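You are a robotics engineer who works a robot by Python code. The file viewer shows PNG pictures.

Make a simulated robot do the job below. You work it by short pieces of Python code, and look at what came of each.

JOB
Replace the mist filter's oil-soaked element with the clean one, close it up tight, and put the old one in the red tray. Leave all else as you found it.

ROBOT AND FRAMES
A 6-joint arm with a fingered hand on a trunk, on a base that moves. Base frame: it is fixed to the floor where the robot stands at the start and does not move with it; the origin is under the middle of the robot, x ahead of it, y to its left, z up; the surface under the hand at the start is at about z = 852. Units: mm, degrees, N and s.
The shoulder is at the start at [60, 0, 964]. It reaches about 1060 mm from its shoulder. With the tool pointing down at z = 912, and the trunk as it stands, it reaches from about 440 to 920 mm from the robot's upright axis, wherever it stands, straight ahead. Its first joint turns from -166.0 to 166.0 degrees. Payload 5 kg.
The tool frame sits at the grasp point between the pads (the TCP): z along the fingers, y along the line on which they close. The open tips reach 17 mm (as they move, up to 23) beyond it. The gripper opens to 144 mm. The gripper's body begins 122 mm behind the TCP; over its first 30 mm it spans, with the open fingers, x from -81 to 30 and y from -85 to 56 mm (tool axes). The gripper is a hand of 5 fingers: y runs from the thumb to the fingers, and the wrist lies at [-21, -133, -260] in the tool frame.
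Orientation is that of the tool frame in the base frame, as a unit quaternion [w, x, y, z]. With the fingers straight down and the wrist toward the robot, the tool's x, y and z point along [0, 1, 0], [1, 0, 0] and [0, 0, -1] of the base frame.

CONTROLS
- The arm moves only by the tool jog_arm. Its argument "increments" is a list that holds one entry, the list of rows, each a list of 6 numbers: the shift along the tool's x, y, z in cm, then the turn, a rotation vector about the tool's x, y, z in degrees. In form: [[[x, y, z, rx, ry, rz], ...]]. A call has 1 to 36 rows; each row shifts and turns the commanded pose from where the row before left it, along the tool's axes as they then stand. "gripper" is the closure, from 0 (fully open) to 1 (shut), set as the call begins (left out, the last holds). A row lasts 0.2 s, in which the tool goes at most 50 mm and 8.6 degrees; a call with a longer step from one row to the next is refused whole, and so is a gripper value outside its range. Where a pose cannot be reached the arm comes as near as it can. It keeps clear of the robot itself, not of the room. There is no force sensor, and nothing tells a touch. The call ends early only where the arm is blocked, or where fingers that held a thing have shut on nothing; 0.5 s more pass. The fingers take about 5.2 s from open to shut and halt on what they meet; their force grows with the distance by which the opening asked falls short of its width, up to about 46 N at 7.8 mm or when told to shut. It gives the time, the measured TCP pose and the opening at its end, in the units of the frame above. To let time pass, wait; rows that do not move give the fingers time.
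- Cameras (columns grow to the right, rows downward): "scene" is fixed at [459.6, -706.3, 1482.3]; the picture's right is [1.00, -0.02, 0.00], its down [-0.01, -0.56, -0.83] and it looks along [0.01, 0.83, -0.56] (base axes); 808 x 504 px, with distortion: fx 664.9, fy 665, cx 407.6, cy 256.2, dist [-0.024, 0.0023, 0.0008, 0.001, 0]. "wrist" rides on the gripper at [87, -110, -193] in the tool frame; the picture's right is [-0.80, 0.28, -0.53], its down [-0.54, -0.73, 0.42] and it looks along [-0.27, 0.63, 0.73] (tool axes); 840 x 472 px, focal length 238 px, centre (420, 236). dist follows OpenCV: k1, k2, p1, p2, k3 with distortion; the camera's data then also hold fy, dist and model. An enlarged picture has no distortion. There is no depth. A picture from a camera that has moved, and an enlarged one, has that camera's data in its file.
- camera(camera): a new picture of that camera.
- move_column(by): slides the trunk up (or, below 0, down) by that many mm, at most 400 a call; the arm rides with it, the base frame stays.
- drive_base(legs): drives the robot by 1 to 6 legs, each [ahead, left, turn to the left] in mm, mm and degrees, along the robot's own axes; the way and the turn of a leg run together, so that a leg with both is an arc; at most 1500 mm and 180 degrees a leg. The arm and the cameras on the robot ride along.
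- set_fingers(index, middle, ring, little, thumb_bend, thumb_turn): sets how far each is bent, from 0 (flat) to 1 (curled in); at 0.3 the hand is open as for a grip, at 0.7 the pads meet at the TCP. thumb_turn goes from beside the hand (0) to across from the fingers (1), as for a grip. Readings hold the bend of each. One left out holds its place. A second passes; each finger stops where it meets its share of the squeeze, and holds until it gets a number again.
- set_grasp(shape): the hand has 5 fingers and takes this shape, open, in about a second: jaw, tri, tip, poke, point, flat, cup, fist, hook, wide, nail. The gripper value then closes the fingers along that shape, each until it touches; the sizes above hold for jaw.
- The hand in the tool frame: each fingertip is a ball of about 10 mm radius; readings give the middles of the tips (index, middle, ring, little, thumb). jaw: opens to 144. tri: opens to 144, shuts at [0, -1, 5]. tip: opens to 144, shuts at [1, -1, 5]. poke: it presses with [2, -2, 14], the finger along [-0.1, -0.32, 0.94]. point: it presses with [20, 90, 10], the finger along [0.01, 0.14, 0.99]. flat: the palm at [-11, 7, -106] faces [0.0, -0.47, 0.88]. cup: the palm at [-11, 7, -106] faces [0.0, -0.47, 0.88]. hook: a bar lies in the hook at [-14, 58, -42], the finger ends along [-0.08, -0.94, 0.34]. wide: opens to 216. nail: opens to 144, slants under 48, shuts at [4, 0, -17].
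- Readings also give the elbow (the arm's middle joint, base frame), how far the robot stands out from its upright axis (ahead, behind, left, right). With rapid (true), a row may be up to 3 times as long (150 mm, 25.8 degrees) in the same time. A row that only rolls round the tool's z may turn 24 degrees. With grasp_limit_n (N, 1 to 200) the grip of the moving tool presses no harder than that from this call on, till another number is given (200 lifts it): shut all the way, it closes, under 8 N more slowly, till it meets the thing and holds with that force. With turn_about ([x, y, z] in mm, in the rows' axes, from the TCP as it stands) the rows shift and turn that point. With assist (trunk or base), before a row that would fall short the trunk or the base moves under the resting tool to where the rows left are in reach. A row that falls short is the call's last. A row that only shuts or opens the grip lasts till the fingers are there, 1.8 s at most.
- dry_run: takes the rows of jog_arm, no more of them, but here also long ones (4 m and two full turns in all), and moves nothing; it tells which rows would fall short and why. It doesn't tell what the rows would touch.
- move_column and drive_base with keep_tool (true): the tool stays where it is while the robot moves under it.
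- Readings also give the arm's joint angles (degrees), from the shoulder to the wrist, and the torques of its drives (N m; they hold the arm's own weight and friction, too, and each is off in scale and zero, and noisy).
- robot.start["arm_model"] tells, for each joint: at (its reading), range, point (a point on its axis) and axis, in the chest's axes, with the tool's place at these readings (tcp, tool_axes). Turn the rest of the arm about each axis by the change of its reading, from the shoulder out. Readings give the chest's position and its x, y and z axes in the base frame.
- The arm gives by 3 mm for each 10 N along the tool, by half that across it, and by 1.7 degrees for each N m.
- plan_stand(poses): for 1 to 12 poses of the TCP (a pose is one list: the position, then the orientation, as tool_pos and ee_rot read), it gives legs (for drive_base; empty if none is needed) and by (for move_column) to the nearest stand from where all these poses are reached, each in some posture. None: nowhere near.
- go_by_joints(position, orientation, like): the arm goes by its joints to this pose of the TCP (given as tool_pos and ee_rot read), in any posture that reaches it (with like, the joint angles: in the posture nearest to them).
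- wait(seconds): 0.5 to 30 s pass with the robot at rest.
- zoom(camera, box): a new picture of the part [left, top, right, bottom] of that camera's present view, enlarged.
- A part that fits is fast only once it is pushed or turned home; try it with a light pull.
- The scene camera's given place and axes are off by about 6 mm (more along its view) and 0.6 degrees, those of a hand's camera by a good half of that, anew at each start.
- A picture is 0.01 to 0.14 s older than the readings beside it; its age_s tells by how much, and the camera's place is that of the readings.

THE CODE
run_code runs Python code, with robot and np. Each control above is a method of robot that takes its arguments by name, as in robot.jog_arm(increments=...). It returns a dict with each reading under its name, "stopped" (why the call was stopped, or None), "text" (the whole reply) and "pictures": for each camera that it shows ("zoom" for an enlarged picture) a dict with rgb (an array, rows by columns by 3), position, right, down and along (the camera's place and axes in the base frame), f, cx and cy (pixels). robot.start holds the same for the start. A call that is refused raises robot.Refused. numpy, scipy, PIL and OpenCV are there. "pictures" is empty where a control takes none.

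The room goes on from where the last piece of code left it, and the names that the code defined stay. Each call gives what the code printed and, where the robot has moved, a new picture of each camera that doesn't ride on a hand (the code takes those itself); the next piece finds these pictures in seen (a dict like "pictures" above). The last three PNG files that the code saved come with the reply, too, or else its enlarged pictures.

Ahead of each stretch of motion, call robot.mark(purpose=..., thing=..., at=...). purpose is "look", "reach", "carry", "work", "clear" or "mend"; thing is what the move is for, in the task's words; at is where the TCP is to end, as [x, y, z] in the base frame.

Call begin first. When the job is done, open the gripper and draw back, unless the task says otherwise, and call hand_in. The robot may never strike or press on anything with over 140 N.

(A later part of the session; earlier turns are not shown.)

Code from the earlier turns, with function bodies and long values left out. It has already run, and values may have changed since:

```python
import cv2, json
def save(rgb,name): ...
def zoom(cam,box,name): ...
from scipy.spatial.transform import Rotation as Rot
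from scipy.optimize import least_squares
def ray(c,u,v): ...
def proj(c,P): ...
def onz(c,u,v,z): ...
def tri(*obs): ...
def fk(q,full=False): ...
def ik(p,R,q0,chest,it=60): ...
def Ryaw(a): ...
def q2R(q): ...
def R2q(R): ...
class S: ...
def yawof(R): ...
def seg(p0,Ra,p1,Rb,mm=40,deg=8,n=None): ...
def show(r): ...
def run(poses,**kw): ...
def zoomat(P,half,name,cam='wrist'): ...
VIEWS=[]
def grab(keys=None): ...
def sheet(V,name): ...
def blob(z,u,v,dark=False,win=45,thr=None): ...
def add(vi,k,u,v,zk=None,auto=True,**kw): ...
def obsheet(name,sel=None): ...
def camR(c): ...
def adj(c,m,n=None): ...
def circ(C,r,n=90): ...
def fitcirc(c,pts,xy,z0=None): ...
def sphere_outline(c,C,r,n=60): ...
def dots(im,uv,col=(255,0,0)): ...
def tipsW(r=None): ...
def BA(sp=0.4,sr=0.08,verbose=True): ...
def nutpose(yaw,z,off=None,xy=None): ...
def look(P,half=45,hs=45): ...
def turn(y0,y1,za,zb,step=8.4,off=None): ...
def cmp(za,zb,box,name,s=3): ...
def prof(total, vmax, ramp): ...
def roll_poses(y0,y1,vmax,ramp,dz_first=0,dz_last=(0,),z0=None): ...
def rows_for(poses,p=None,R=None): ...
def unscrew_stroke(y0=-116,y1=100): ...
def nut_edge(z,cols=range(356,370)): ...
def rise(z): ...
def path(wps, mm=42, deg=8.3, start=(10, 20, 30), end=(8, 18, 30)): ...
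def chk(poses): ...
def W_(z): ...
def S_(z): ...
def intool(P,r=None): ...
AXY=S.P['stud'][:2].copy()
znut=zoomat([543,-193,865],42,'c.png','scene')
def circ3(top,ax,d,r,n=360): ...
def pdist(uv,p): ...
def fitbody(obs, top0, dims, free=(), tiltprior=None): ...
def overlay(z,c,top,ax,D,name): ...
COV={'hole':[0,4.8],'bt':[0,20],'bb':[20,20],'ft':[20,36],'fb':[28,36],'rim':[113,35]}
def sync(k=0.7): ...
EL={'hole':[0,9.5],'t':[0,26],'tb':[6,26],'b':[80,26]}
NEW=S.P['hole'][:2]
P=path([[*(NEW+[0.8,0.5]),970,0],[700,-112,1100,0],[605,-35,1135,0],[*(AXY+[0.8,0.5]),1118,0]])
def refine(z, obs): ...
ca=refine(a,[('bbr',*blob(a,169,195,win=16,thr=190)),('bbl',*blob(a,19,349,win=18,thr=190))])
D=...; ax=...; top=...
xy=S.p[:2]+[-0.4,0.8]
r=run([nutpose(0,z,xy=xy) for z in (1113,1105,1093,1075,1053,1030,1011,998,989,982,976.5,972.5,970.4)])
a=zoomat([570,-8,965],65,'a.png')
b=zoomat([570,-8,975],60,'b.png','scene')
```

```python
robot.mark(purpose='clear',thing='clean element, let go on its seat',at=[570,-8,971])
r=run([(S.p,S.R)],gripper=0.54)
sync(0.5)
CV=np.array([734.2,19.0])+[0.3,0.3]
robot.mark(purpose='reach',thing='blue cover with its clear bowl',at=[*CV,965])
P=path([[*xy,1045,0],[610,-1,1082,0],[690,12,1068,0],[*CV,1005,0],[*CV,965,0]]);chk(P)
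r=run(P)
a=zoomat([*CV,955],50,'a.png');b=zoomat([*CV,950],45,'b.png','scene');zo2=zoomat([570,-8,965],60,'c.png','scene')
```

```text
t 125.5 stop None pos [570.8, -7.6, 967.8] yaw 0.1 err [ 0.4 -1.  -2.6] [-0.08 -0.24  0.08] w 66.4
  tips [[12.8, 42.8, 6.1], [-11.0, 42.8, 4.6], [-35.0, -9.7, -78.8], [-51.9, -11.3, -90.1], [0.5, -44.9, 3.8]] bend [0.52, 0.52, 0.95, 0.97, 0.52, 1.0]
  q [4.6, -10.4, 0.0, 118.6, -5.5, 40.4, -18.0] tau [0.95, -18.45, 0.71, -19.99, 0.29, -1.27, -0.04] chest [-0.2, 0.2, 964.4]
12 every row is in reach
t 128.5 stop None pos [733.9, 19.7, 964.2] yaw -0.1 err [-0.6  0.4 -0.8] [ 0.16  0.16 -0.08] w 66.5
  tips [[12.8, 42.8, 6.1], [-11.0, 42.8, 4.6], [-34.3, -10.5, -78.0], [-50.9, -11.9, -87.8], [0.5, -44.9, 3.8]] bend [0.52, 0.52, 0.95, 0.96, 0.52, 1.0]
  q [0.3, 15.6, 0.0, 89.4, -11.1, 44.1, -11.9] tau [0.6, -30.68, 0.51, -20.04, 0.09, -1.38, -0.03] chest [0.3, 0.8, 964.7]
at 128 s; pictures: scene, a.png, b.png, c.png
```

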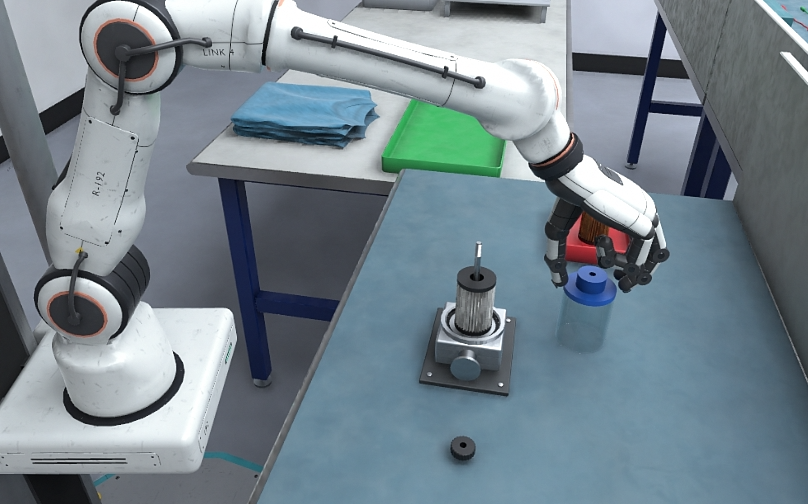

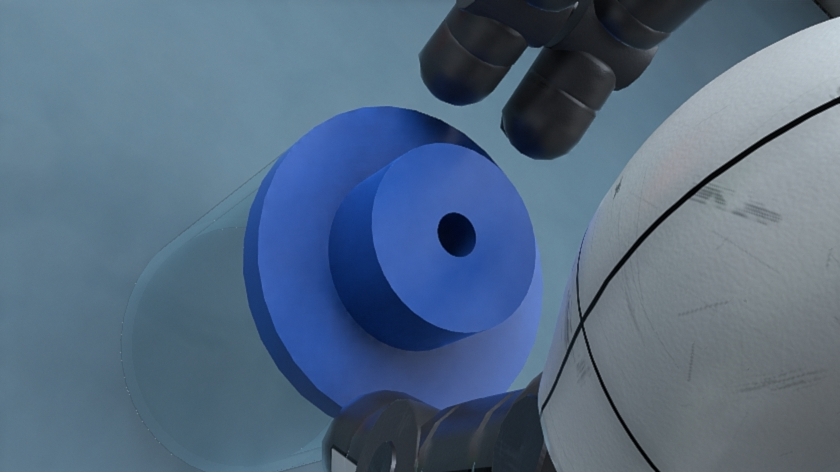

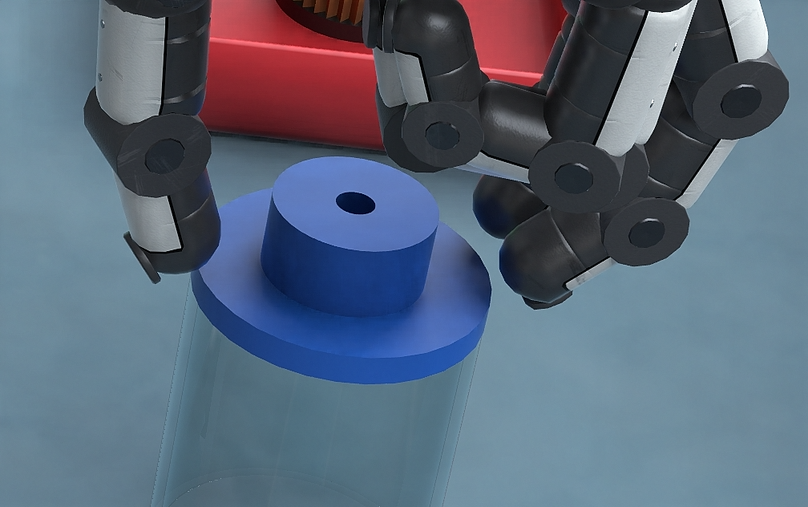

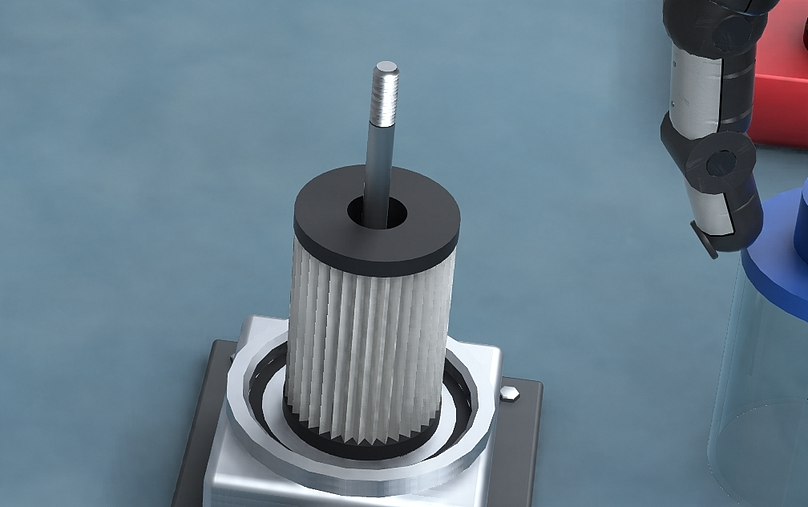

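```python
r=run([nutpose(0,965.2,xy=CV)]*6,gripper=1.0,grasp_limit_n=20)
assert 26<r['grip_width']<38
robot.mark(purpose='carry',thing='cover, back onto the filter',at=[570,-8,1014])
P=path([[*CV,1020,0],[722,17,1125,0],[640,4,1184,0],[*(AXY+[0.2,0.4]),1160,0],[*(AXY+[0.2,0.4]),1100,0]]);chk(P)
print(np.array([p for p,R in P]))
r=run(P)
a=zoomat([*AXY,1065],65,'a.png');b=zoomat([*AXY,1045],66,'b.png','scene')
```

```text
t 131.6 stop None pos [734.6, 18.1, 964.1] yaw -0.1 err [ 0.1 -1.2 -1.1] [ 0.08  0.08 -0.08] w 29.6
  tips [[12.5, 25.4, 5.8], [-12.4, 21.8, 4.5], [-35.9, -7.9, -91.4], [-52.0, -8.4, -100.0], [0.5, -27.9, 3.1]] bend [0.61, 0.64, 1.0, 1.0, 0.61, 1.0]
  q [0.4, 15.6, 0.0, 89.5, -11.0, 44.1, -11.9] tau [0.49, -30.53, 0.83, -20.35, 0.23, -1.33, -0.06] chest [0.3, 0.8, 964.7]
13 every row is in reach
[[ 734.5    19.3   975.07]
 [ 734.5    19.3   994.82]
 [ 734.47   19.29 1024.44]
 [ 732.1    18.85 1065.82]
 [ 726.25   17.77 1106.84]
 [ 710.57   15.14 1144.44]
 [ 679.07   10.19 1170.68]
 [ 640.72    4.12 1183.99]
 [ 600.4    -2.49 1177.61]
 [ 570.23   -7.49 1155.29]
 [ 570.23   -7.49 1125.67]
 [ 570.23   -7.49 1107.9 ]
 [ 570.23   -7.49 1100.  ]]
t 134.6 stop None pos [569.1, -9.0, 1099.5] yaw -0.1 err [-1.1 -1.5 -0.5] [ 0.08  0.08 -0.08] w 29.9
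  tips [[12.5, 25.4, 5.8], [-12.1, 21.6, 5.2], [-36.1, -6.2, -93.0], [-52.0, -8.4, -100.0], [0.5, -26.9, 4.0]] bend [0.61, 0.63, 1.0, 1.0, 0.61, 1.0]
  q [4.9, -11.8, 0.0, 101.3, -13.2, 62.7, -22.9] tau [0.17, -19.22, 0.75, -20.77, 0.29, -1.34, -0.04] chest [0.7, 1.1, 963.8]
at 135 s; pictures: scene, a.png, b.png
```

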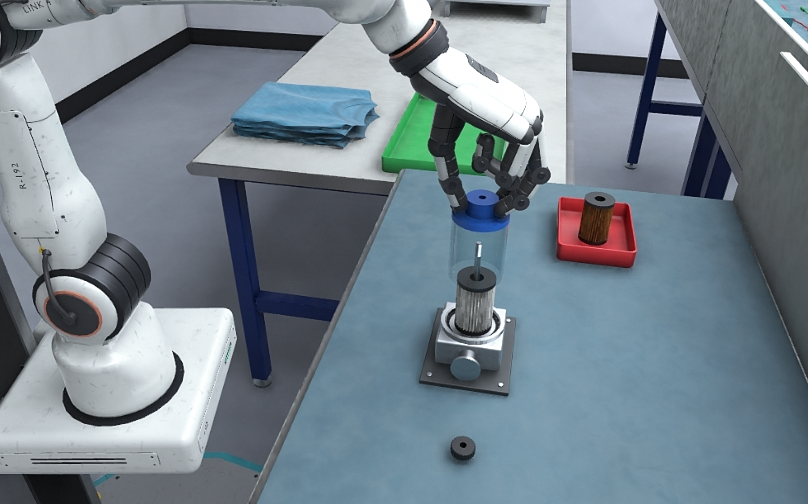

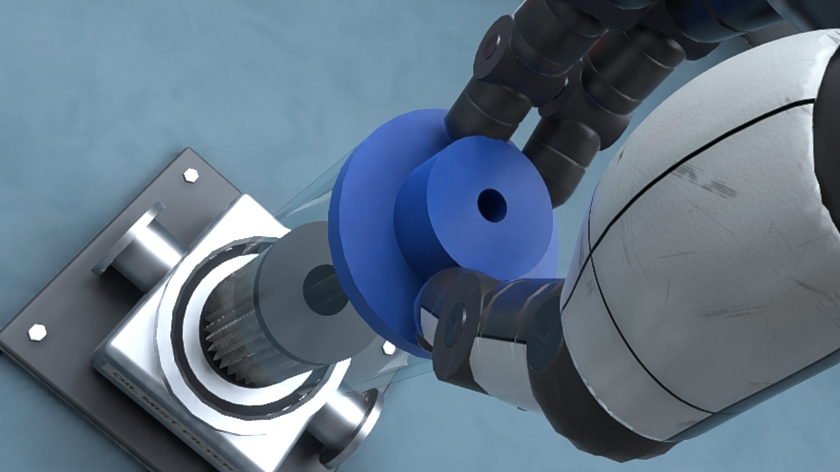

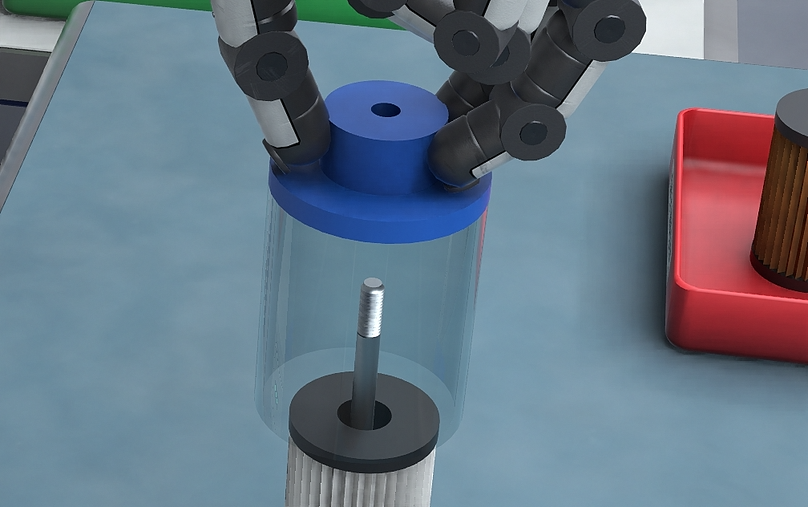

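```python
from scipy.ndimage import map_coordinates, gaussian_filter
def edges(z,c,top,ax,d,r_,n=120,w=3.5,mn=6,side=None):
    im=gaussian_filter(np.array(z['rgb']).astype(float),(0.7,0.7,0));P3=circ3(top,ax,d,r_,n);uv=proj(c,P3);out=[]
    C=top-ax*d;v=np.array(c['position'])-C;v-=ax*(v@ax);v/=np.linalg.norm(v)
    for i in range(n):
        f=(P3[i]-C)@v/r_
        if side=='near' and f<0.25: continue
        t=uv[(i+1)%n]-uv[i-1];t/=np.linalg.norm(t);nn=np.array([t[1],-t[0]]);s=np.arange(-w,w+.01,.25)
        q=uv[i]+np.outer(s,nn)
        if q.min()<1 or q[:,0].max()>im.shape[1]-2 or q[:,1].max()>im.shape[0]-2: continue
        pr=np.mean([np.stack([map_coordinates(im[...,k],[q[:,1]+o*t[1],q[:,0]+o*t[0]],order=1) for k in range(3)],1) for o in (-1.5,0,1.5)],0)
        g=np.linalg.norm(pr[4:]-pr[:-4],axis=1);j=g.argmax()
        if g[j]>mn and 0<j<len(g)-1: out.append(q[j+2])
    return out
def autofit(views,top,ax,dims,circs,extra=(),iters=2,w=3.5):
    for it in range(iters):
        obs=[(c,k,edges(z,c,top,ax,*dims[k],side=sd,w=w,mn=mn)) for z,c in views for k,sd,mn in circs]+list(extra)
        obs=[(c,k,np.array(p,float)) for c,k,p in obs if len(p)]
        def un(x):
            a_=np.array([np.tan(np.radians(x[3])),np.tan(np.radians(x[4])),1]);return x[:3]+top,a_/np.linalg.norm(a_)
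        def res(x):
            tp,a_=un(x);r=[]
            for c,k,pts in obs:
                uv=proj(c,circ3(tp,a_,*dims[k]));i=((uv[None]-pts[:,None])**2).sum(2).argmin(1);t=uv[(i+1)%360]-uv[i-1];t/=np.linalg.norm(t,axis=1)[:,None];d=pts-uv[i]
                r.append(d[:,0]*t[:,1]-d[:,1]*t[:,0])
            return np.concatenate(r)
        s=least_squares(res,np.r_[0,0,0,np.degrees(np.arctan(ax[:2]/ax[2]))]+1e-3,loss='cauchy',f_scale=0.6,x_scale=1.0)
        top,ax=un(s.x)
    print('auto top',top,'tilt',s.x[3:],'n',len(s.fun),'med',np.median(np.abs(s.fun)).round(2));return top,ax
ca=refine(a,[('bbr',*blob(a,191,175,win=16,thr=190)),('bbl',*blob(a,37,333,win=18,thr=190))]);cb=S_(b)
COV['rim']=[113.7,35.5]
top,ax,D=fitbody([(ca,'c',[(492,205.5)]),(cb,'c',[(385.5,109.5)]),(cb,'rim',[(254,398),(462,412),(285,440),(440,446)]),(cb,'fb',[(380,243),(300,226),(460,229)]),(ca,'fb',[(328,218),(352,303)])],[570,-8,1100],COV)
top,ax=autofit([(a,ca),(b,cb)],top,ax,COV,[('hole',None,8),('bt',None,6),('ft',None,6),('fb','near',6)])
print('hole bottom',top-28*ax,'rim',top-113.7*ax,AXY,intool(top))
overlay(a,ca,top,ax,COV,'a.png');overlay(b,cb,top,ax,COV,'b.png')
im=np.array(b['rgb'])[320:490,230:490].astype(float);im=np.clip((im-np.array([85,115,135]))*4+70,0,255).astype(np.uint8);im=cv2.resize(im,None,fx=3,fy=3,interpolation=cv2.INTER_CUBIC)
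dots(im,(proj(cb,circ3(top,ax,113.7,35.5,48))-[230,320])*3+1);save(im,'c.png')
```

```text
view fix [-0.2  -0.36  0.04 -0.11  0.05 -0.03] res [ 0.42 -0.31 -0.02  0.69]
top [ 569.65   -7.91 1100.06] tilt(x,y) deg [0.76 0.95] free [] rms 1.49
auto top [ 569.71   -7.79 1100.16] tilt [0.37 0.26] n 703 med 0.48
hole bottom [ 569.54   -7.92 1072.16] rim [568.99  -8.31 986.47] [570.03  -7.89] [ 1.21  0.61 -0.66]
at 135 s; pictures: a.png, b.png, c.png
```

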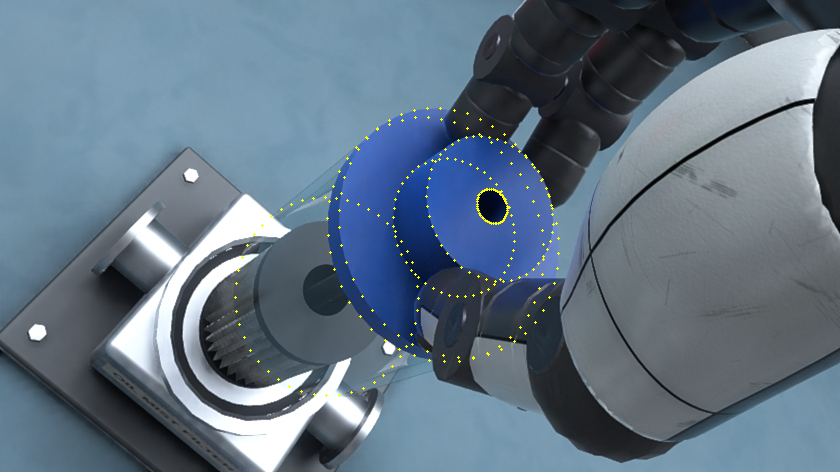

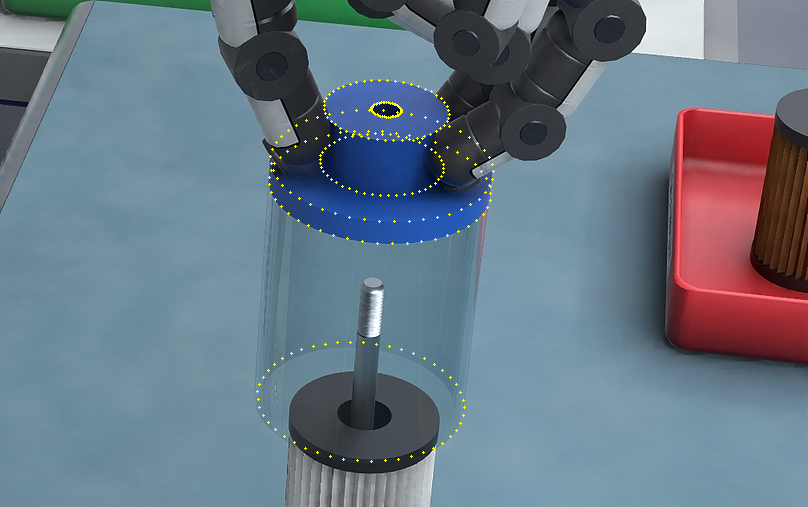

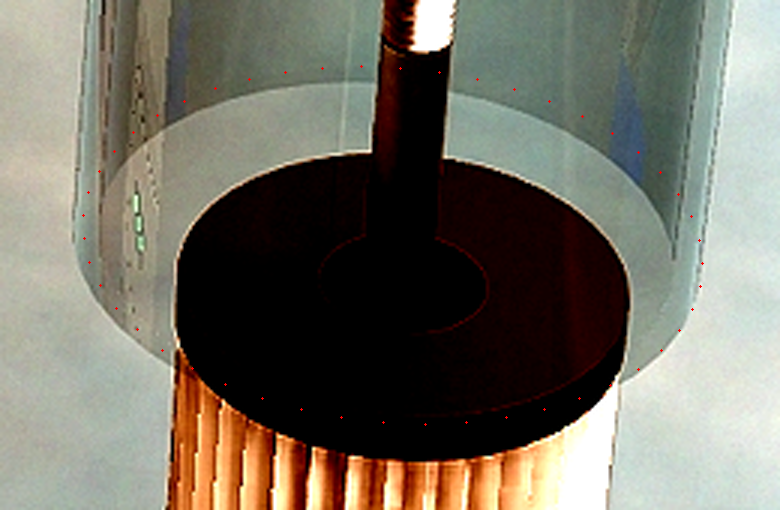

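```python
xy=S.p[:2]+[0.3,0.0];Rc=Rot.from_rotvec(np.radians([0.35,-0.45,0])).as_matrix()@Ryaw(0)
r=run([(np.r_[xy,z],Rc) for z in (1095,1085,1074,1067,1063,1059.5,1056,1052)])
a=zoomat([*AXY,1020],65,'a.png');b=zoomat([*AXY,995],66,'b.png','scene')
ca=W_(a);cb=S_(b)
top,ax=autofit([(a,ca),(b,cb)],np.r_[AXY,1052.1],np.array([0,0,1.]),COV,[('hole',None,8),('bt',None,6),('ft',None,6),('fb','near',6)],iters=3,w=5)
```

```text
t 136.6 stop None pos [571.0, -8.9, 1051.6] yaw -0.1 err [ 0.5 -1.4 -0.4] [ 0.22  0.05 -0.08] w 29.9
  tips [[12.5, 25.4, 5.8], [-12.1, 21.6, 5.2], [-36.1, -6.2, -93.0], [-52.0, -8.4, -100.0], [0.5, -26.9, 4.0]] bend [0.61, 0.63, 1.0, 1.0, 0.61, 1.0]
  q [5.0, -12.2, 0.0, 108.6, -9.6, 54.1, -21.1] tau [-0.61, -18.47, 0.65, -20.85, 0.66, -1.36, 0.1] chest [0.6, 1.0, 963.8]
auto top [ 570.47   -7.44 1052.36] tilt [0.43 0.71] n 733 med 0.49
at 137 s; pictures: scene, a.png, b.png
```

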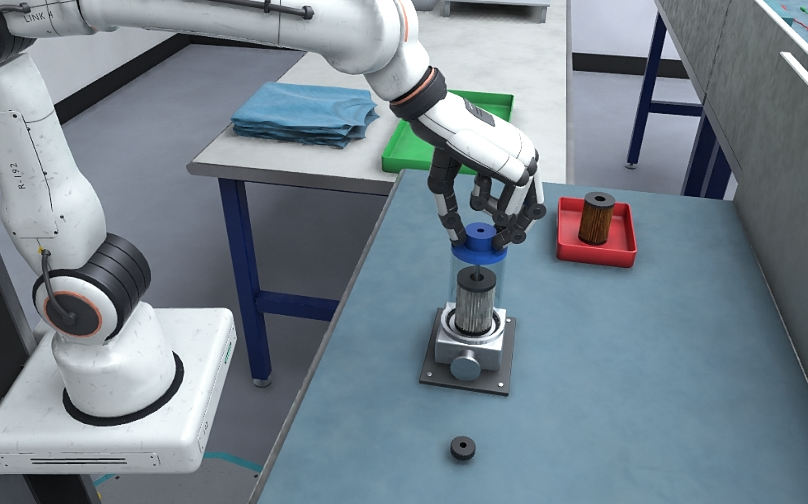

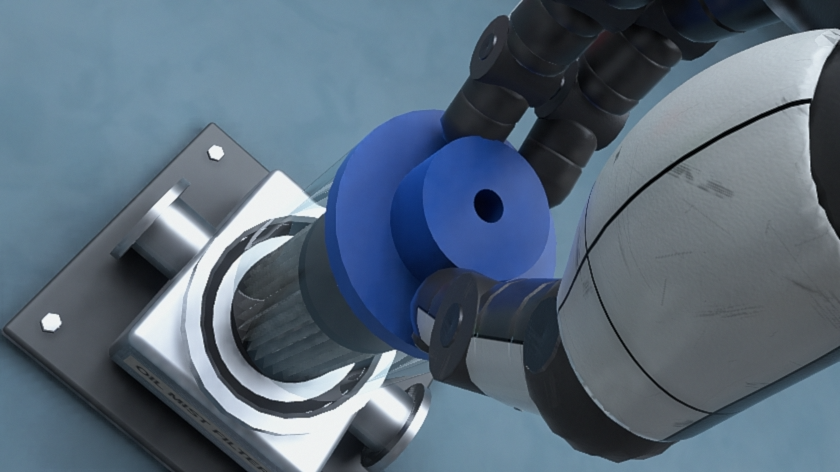

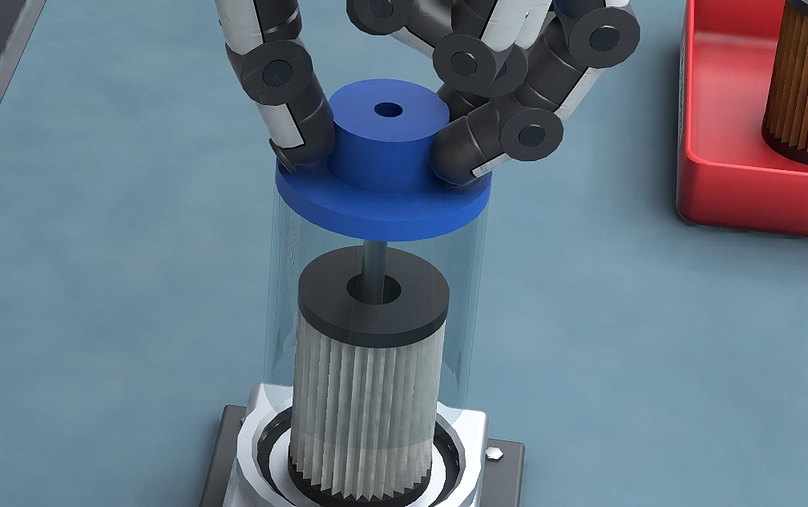

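```python
r=run([(np.r_[xy,z],Rc) for z in (1046,1037,1028,1022,1018,1015,1013)])
zn=zoom('scene',[430,232,526,292],'b.png');z5b=zoom('scene',[420,285,530,354],'c.png')
a=zoomat([*AXY,990],65,'a.png')
top,ax=autofit([(a,W_(a)),(zn,S_(zn))],np.r_[AXY,1014.2],np.array([0,0,1.]),COV,[('bt',None,6),('ft',None,6),('fb','near',6)],iters=3,w=5)
```

```text
t 138.5 stop None pos [569.7, -8.2, 1013.3] yaw -0.1 err [-0.8 -0.7  0.3] [ 0.22 -0.12 -0.08] w 29.6
  tips [[12.1, 25.3, 6.4], [-12.1, 21.6, 5.2], [-36.1, -6.2, -93.0], [-52.0, -8.4, -100.0], [-1.0, -28.7, 4.8]] bend [0.62, 0.63, 1.0, 1.0, 0.61, 1.0]
  q [4.9, -11.9, 0.0, 113.6, -7.4, 47.7, -19.8] tau [-2.09, -17.8, 0.96, -20.03, 0.92, -1.07, 0.18] chest [0.6, 0.9, 963.8]
b.png {'position': [459.6, -706.3, 1482.3], 'right': [0.9999, -0.0161, 0.0], 'down': [-0.0089, -0.5561, -0.8311], 'along': [0.0134, 0.8309, -0.5562], 'f': 5594.7, 'cx': -188.7, 'cy': 204.5, 'age_s': 0.04} (507, 808, 3)
c.png {'position': [459.6, -706.3, 1482.3], 'right': [0.9999, -0.0161, 0.0], 'down': [-0.0089, -0.5561, -0.8311], 'along': [0.0134, 0.8309, -0.5562], 'f': 4877.3, 'cx': -90.8, 'cy': -211.2, 'age_s': 0.04} (507, 808, 3)
auto top [ 570.21   -6.8  1014.04] tilt [0.28 0.27] n 460 med 0.55
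at 138 s; pictures: scene, b.png, c.png, a.png
```

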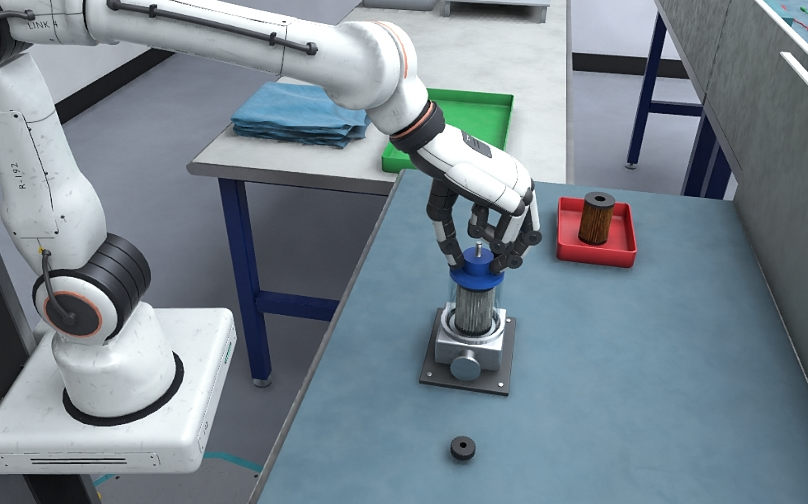

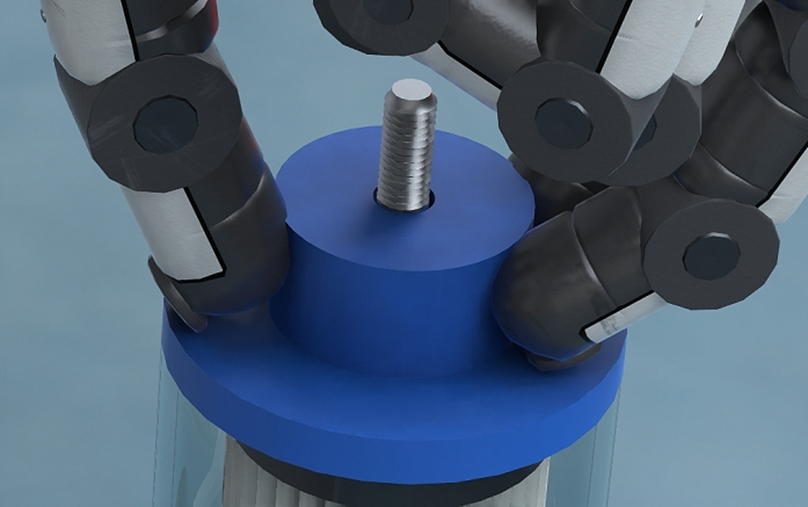

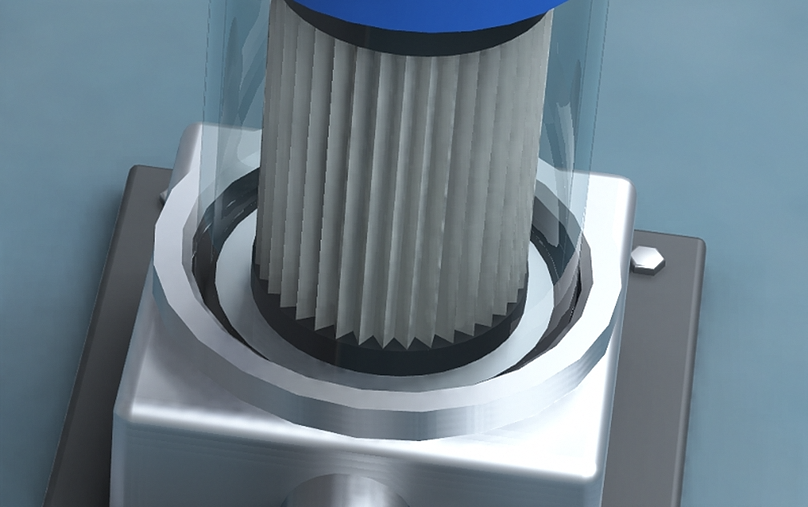

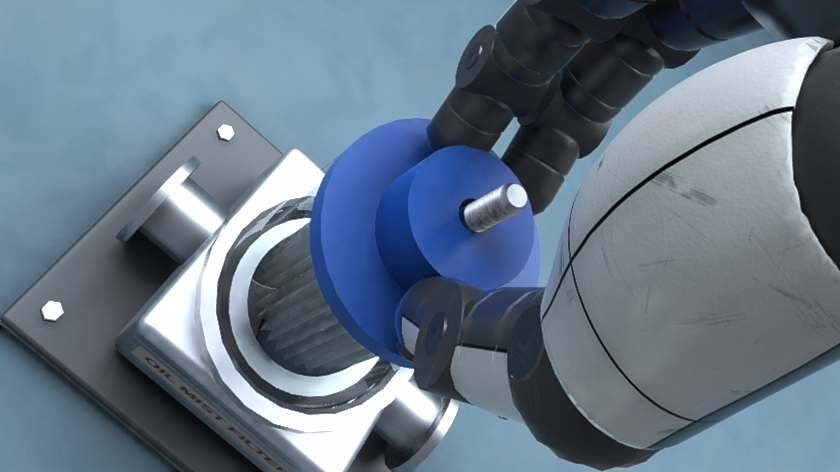

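```python
robot.mark(purpose='clear',thing='cover, let go on the filter',at=[570,-8,1014])
r=run([(S.p,S.R)],gripper=0.63)
sync(0.5)
NP_=np.array([543.1,-191.9])+[0.4,0.5]
robot.mark(purpose='reach',thing='knurled nut on the bench',at=[*NP_,870])
P=path([[*xy,1055,0],[568,-45,1078,2],[554,-135,1050,6],[*NP_,930,10],[*NP_,871,10]]);chk(P)
r=run(P,gripper=0.65)
a,b=look([*NP_,865],39,42);zn=zoom('scene',[430,232,526,292],'c.png')
```

```text
t 140.2 stop None pos [569.9, -8.6, 1013.3] yaw -0.1 err [-0.6 -1.1  0.3] [ 0.3  -0.04 -0.08] w 53.1
  tips [[11.3, 37.2, 6.2], [-11.9, 37.6, 6.6], [-35.9, -10.1, -80.7], [-52.6, -12.1, -87.9], [0.0, -37.5, 4.5]] bend [0.55, 0.55, 0.96, 0.96, 0.55, 1.0]
  q [4.9, -11.9, 0.0, 113.7, -7.3, 47.7, -19.8] tau [0.62, -18.31, 0.72, -20.42, 0.34, -1.28, -0.07] chest [0.6, 1.2, 963.8]
13 every row is in reach
t 143.3 stop None pos [544.3, -192.3, 872.8] yaw 10.1 err [ 0.8 -0.9  1.8] [ 0.09 -0.07  0.14] w 50.3
  tips [[12.2, 35.2, 5.4], [-12.3, 35.1, 6.6], [-35.8, -9.8, -79.2], [-51.3, -11.9, -86.7], [0.1, -37.2, 3.7]] bend [0.56, 0.56, 0.95, 0.96, 0.55, 1.0]
  q [33.7, 3.0, 0.0, 118.7, 31.5, 44.0, -85.1] tau [0.66, -22.87, 0.62, -17.67, 1.3, 0.02, -0.06] chest [0.7, 0.6, 963.8]
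c.png {'position': [459.6, -706.3, 1482.3], 'right': [0.9999, -0.0161, 0.0], 'down': [-0.0089, -0.5561, -0.8311], 'along': [0.0134, 0.8309, -0.5562], 'f': 5594.7, 'cx': -188.7, 'cy': 204.5, 'age_s': 0.029} (507, 808, 3)
at 143 s; pictures: scene, a.png, b.png, c.png
```

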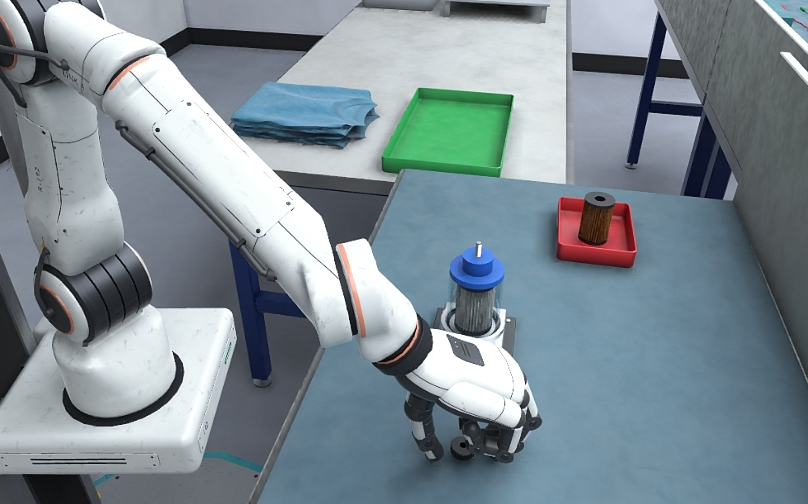

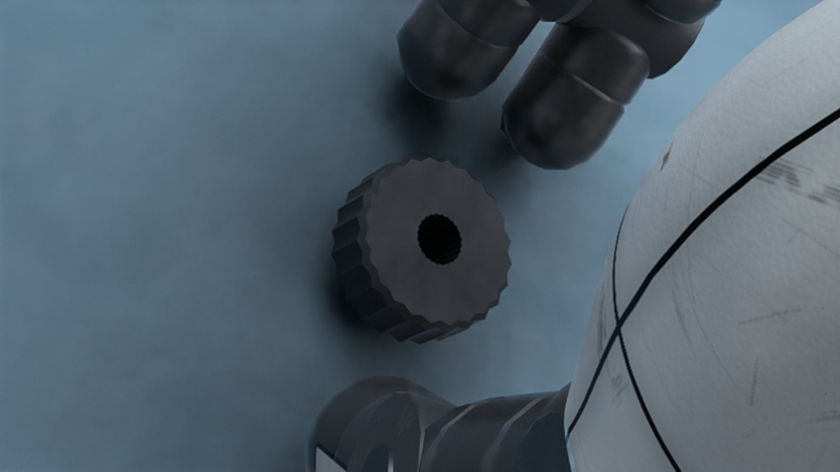

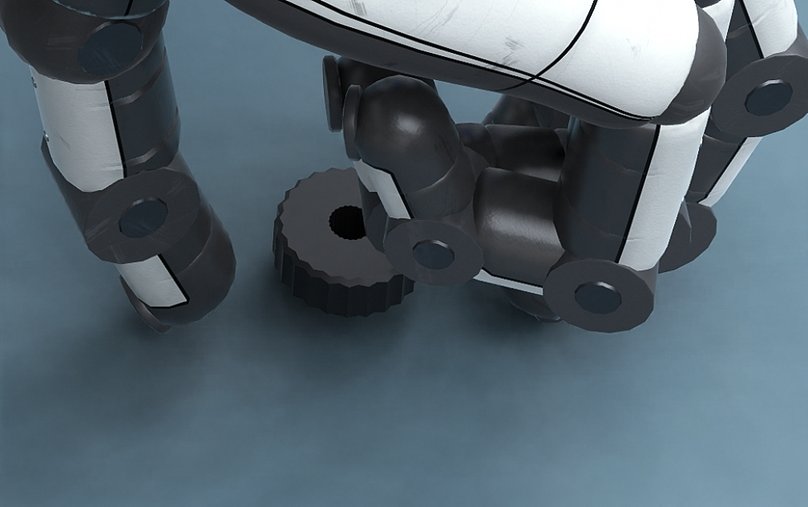

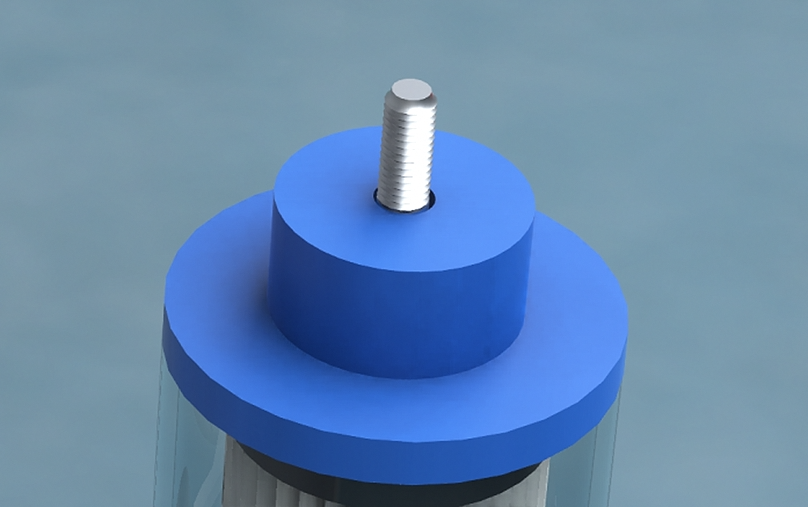

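```python
p,e=tri((W_(a),439.5,239),(S_(znut),350.5,216.5));print(p,e,intool(p))
CT=np.array([V['R'].T@(V['full']['position']-V['pos']) for V in VIEWS]);print(CT,CT.mean(0))
CR=Rot.from_matrix([V['R'].T@camR(V['full']) for V in VIEWS]).mean().as_matrix()
def tcp_from_cam(c):
    R=camR(c)@CR.T;return np.array(c['position'])-R@CT.mean(0),R
print(tcp_from_cam(a)[0],S.p)
def fkw(r=None):
    r=r or S.last;p,R=fk(r['joint angles']);C=np.array(r['chest axes']).T;return C@p+r['chest position']
for r in S.log:
    if r['tool_pos'][2]<885: print(r['tool_pos'],fkw(r))
```

```text
[ 543.05 -190.69  865.99] [np.float64(0.27553749663561705), np.float64(0.27553749663561955)] [ 1.8  -0.96  6.82]
[[  85.06 -110.24 -192.53]
 [  85.12 -108.82 -192.68]
 [  88.31 -107.98 -191.91]
 [  88.13 -108.46 -192.71]
 [  86.72 -109.43 -192.54]
 [  86.15 -112.78 -192.29]
 [  85.   -110.98 -194.1 ]] [  86.36 -109.81 -192.68]
[ 543.11 -192.32  872.32] [ 543.5 -191.4  871. ]
[544.7, -190.8, 879.2] [ 543.46 -189.2   878.91]
[543.4, -190.2, 868.9] [ 543.72 -188.5   869.06]
[543.7, -190.5, 869.0] [ 543.99 -189.15  869.42]
[544.3, -192.3, 872.8] [ 544.06 -191.52  872.84]
at 143 s; pictures: none, as the robot has not moved
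```

```python
S.p=np.array([543.8,-192.2,872.6])
r=run([nutpose(10,869.6,xy=[543.5,-191.0])]*5,gripper=1.0,grasp_limit_n=16)
a,b=look([*NP_,865],39,42);save(b['rgb'],'c.png')
assert 14<r['grip_width']<29
robot.mark(purpose='carry',thing='knurled nut, back onto the stud',at=[570,-8,1038])
P=path([[543.5,-191,930,16],[552,-140,1045,52],[566,-50,1082,85],[*AXY,1061,100]]);chk(P)
print(np.array([np.r_[p,yawof(R)] for p,R in P]))
```

```text
t 144.7 stop None pos [543.4, -189.9, 868.9] yaw 10.1 err [-0.1  1.1 -0.7] [ 0.09 -0.07  0.14] w 18.5
  tips [[11.9, 16.7, 6.8], [-11.5, 15.6, 5.6], [-35.8, -9.8, -79.2], [-51.3, -11.9, -86.7], [0.5, -27.5, 4.1]] bend [0.65, 0.66, 0.95, 0.96, 0.62, 1.0]
  q [33.5, 3.0, 0.0, 119.1, 31.9, 43.5, -85.2] tau [0.66, -21.42, 0.83, -16.01, 0.96, -0.02, -0.18] chest [0.6, 0.7, 963.9]
15 every row is in reach
[[ 543.5  -191.    879.46   10.71]
 [ 543.5  -191.    899.19   12.36]
 [ 543.5  -191.    928.78   15.81]
 [ 544.4  -185.71  967.59   23.59]
 [ 546.23 -174.8   996.6    31.77]
 [ 548.44 -161.63 1019.64   39.96]
 [ 550.83 -147.14 1038.03   48.15]
 [ 553.5  -130.99 1052.14   56.33]
 [ 557.04 -110.1  1064.89   64.52]
 [ 560.95  -86.19 1075.16   72.71]
 [ 564.53  -61.71 1081.16   80.9 ]
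 [ 567.25  -38.63 1079.95   89.08]
 [ 568.84  -22.21 1071.43   94.93]
 [ 569.68  -12.3  1064.37   98.44]
 [ 570.03   -7.89 1061.    100.  ]]
at 145 s; pictures: scene, a.png, b.png, c.png
```

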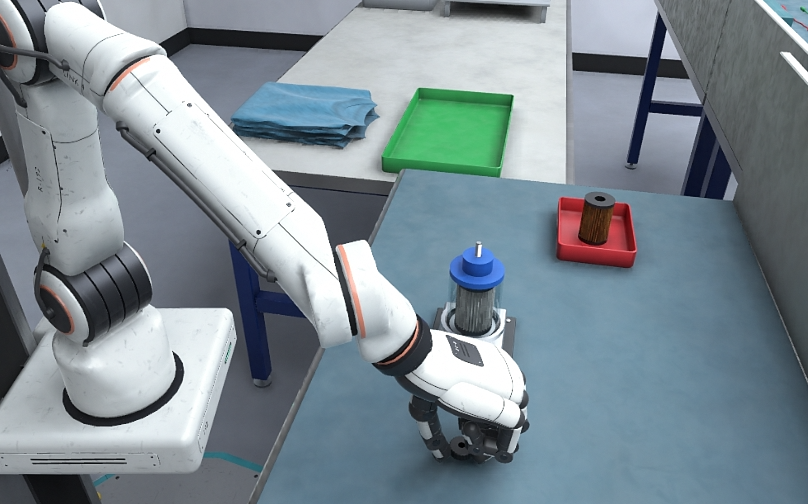

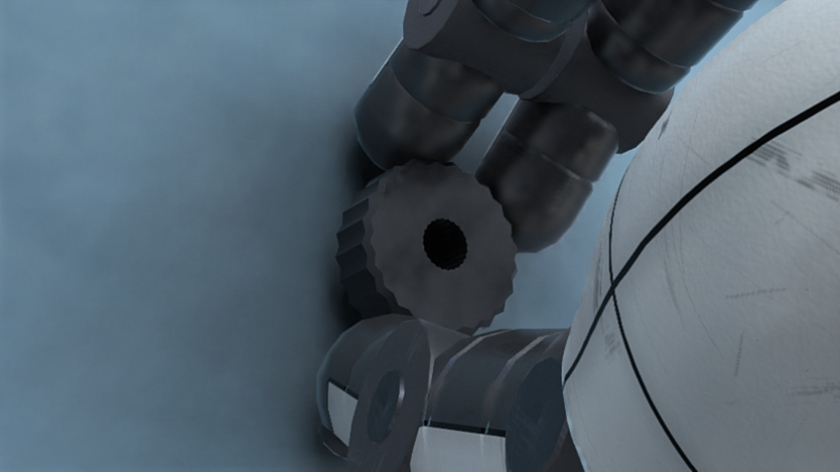

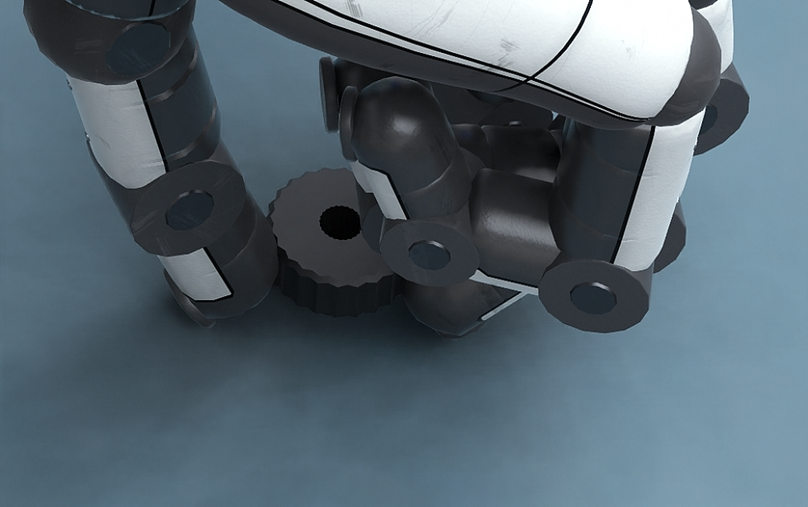

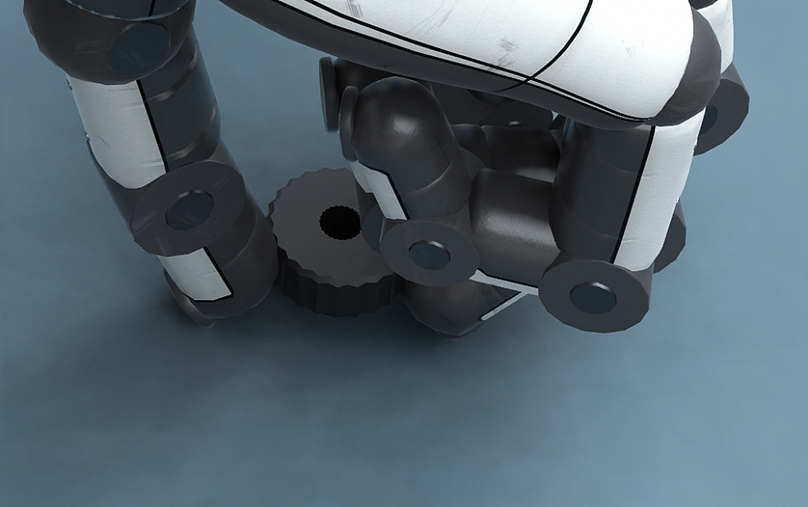

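```python
r=run(P)
a=zoomat([*AXY,1055],39,'a.png');b=zoomat([*AXY,1045],42,'b.png','scene');a2=zoomat([*AXY,960],75,'c.png')
```

```text
t 148.7 stop None pos [568.1, -7.4, 1059.1] yaw 100.1 err [-1.9  0.5 -1.9] [-0.22 -0.13  0.1 ] w 20.1
  tips [[11.9, 16.7, 6.8], [-13.5, 15.7, 4.9], [-35.8, -7.1, -93.2], [-52.5, -8.3, -100.1], [0.1, -25.5, 4.0]] bend [0.66, 0.67, 1.0, 1.0, 0.62, 1.0]
  q [13.7, 19.8, 0.0, 70.5, -12.8, 130.4, -156.8] tau [0.57, -29.08, 0.63, -15.98, 1.82, 1.39, -0.03] chest [1.1, 1.0, 963.8]
at 149 s; pictures: scene, a.png, b.png, c.png
```

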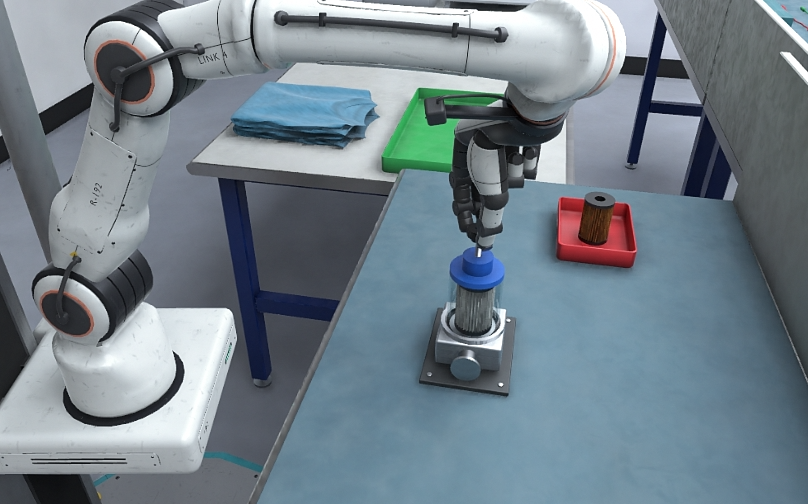

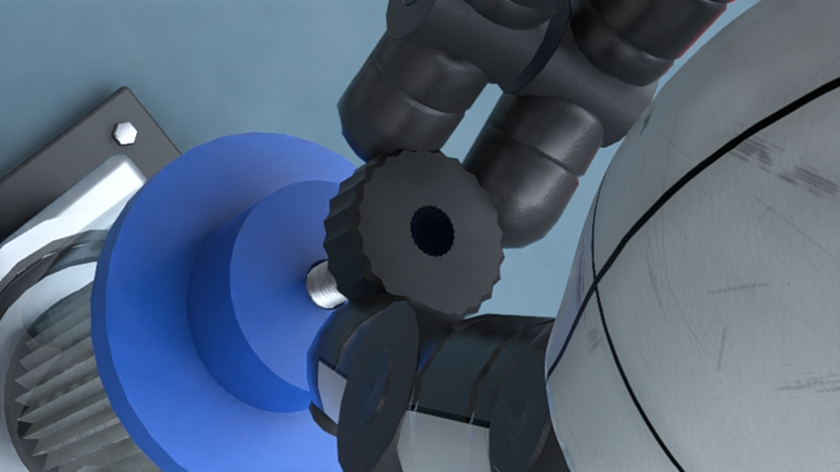

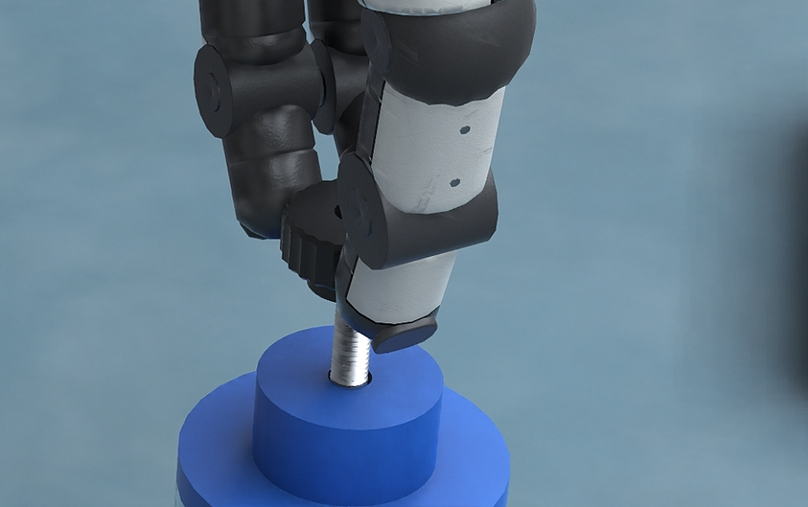

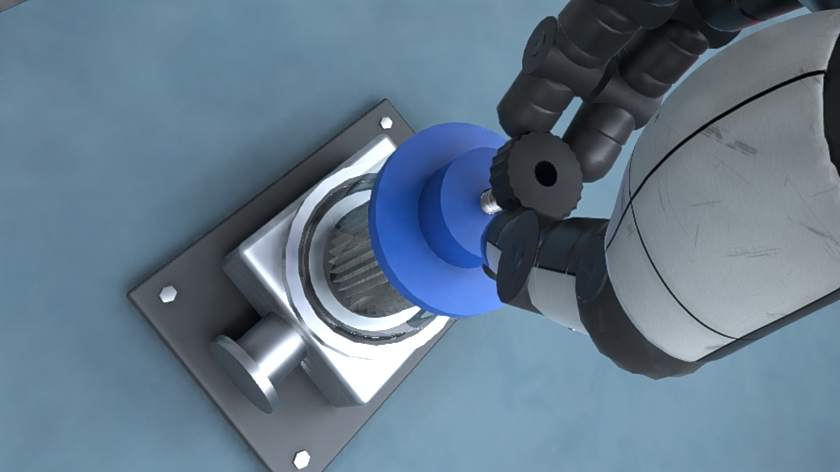

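```python
def crop(z,box,s,name,gam=0.6,pts=None,lines=None):
    l,t,r_,b_=box;im=np.array(z['rgb'])[t:b_,l:r_].astype(float)/255;im=np.clip((im*2.0)**gam,0,1)*255
    im=cv2.resize(im.astype(np.uint8),None,fx=s,fy=s,interpolation=cv2.INTER_CUBIC)
    if pts is not None:
        for u,v in (np.array(pts)-[l,t]+0.5)*s-0.5: cv2.circle(im,(int(round(u)),int(round(v))),2,(255,0,0),-1)
    save(im,name)
crop(a,(315,135,515,330),5,'a.png');crop(b,(265,165,385,325),6,'b.png');crop(znut,(260,150,440,320),5,'c.png')
```

```text
at 149 s; pictures: a.png, b.png, c.png
```

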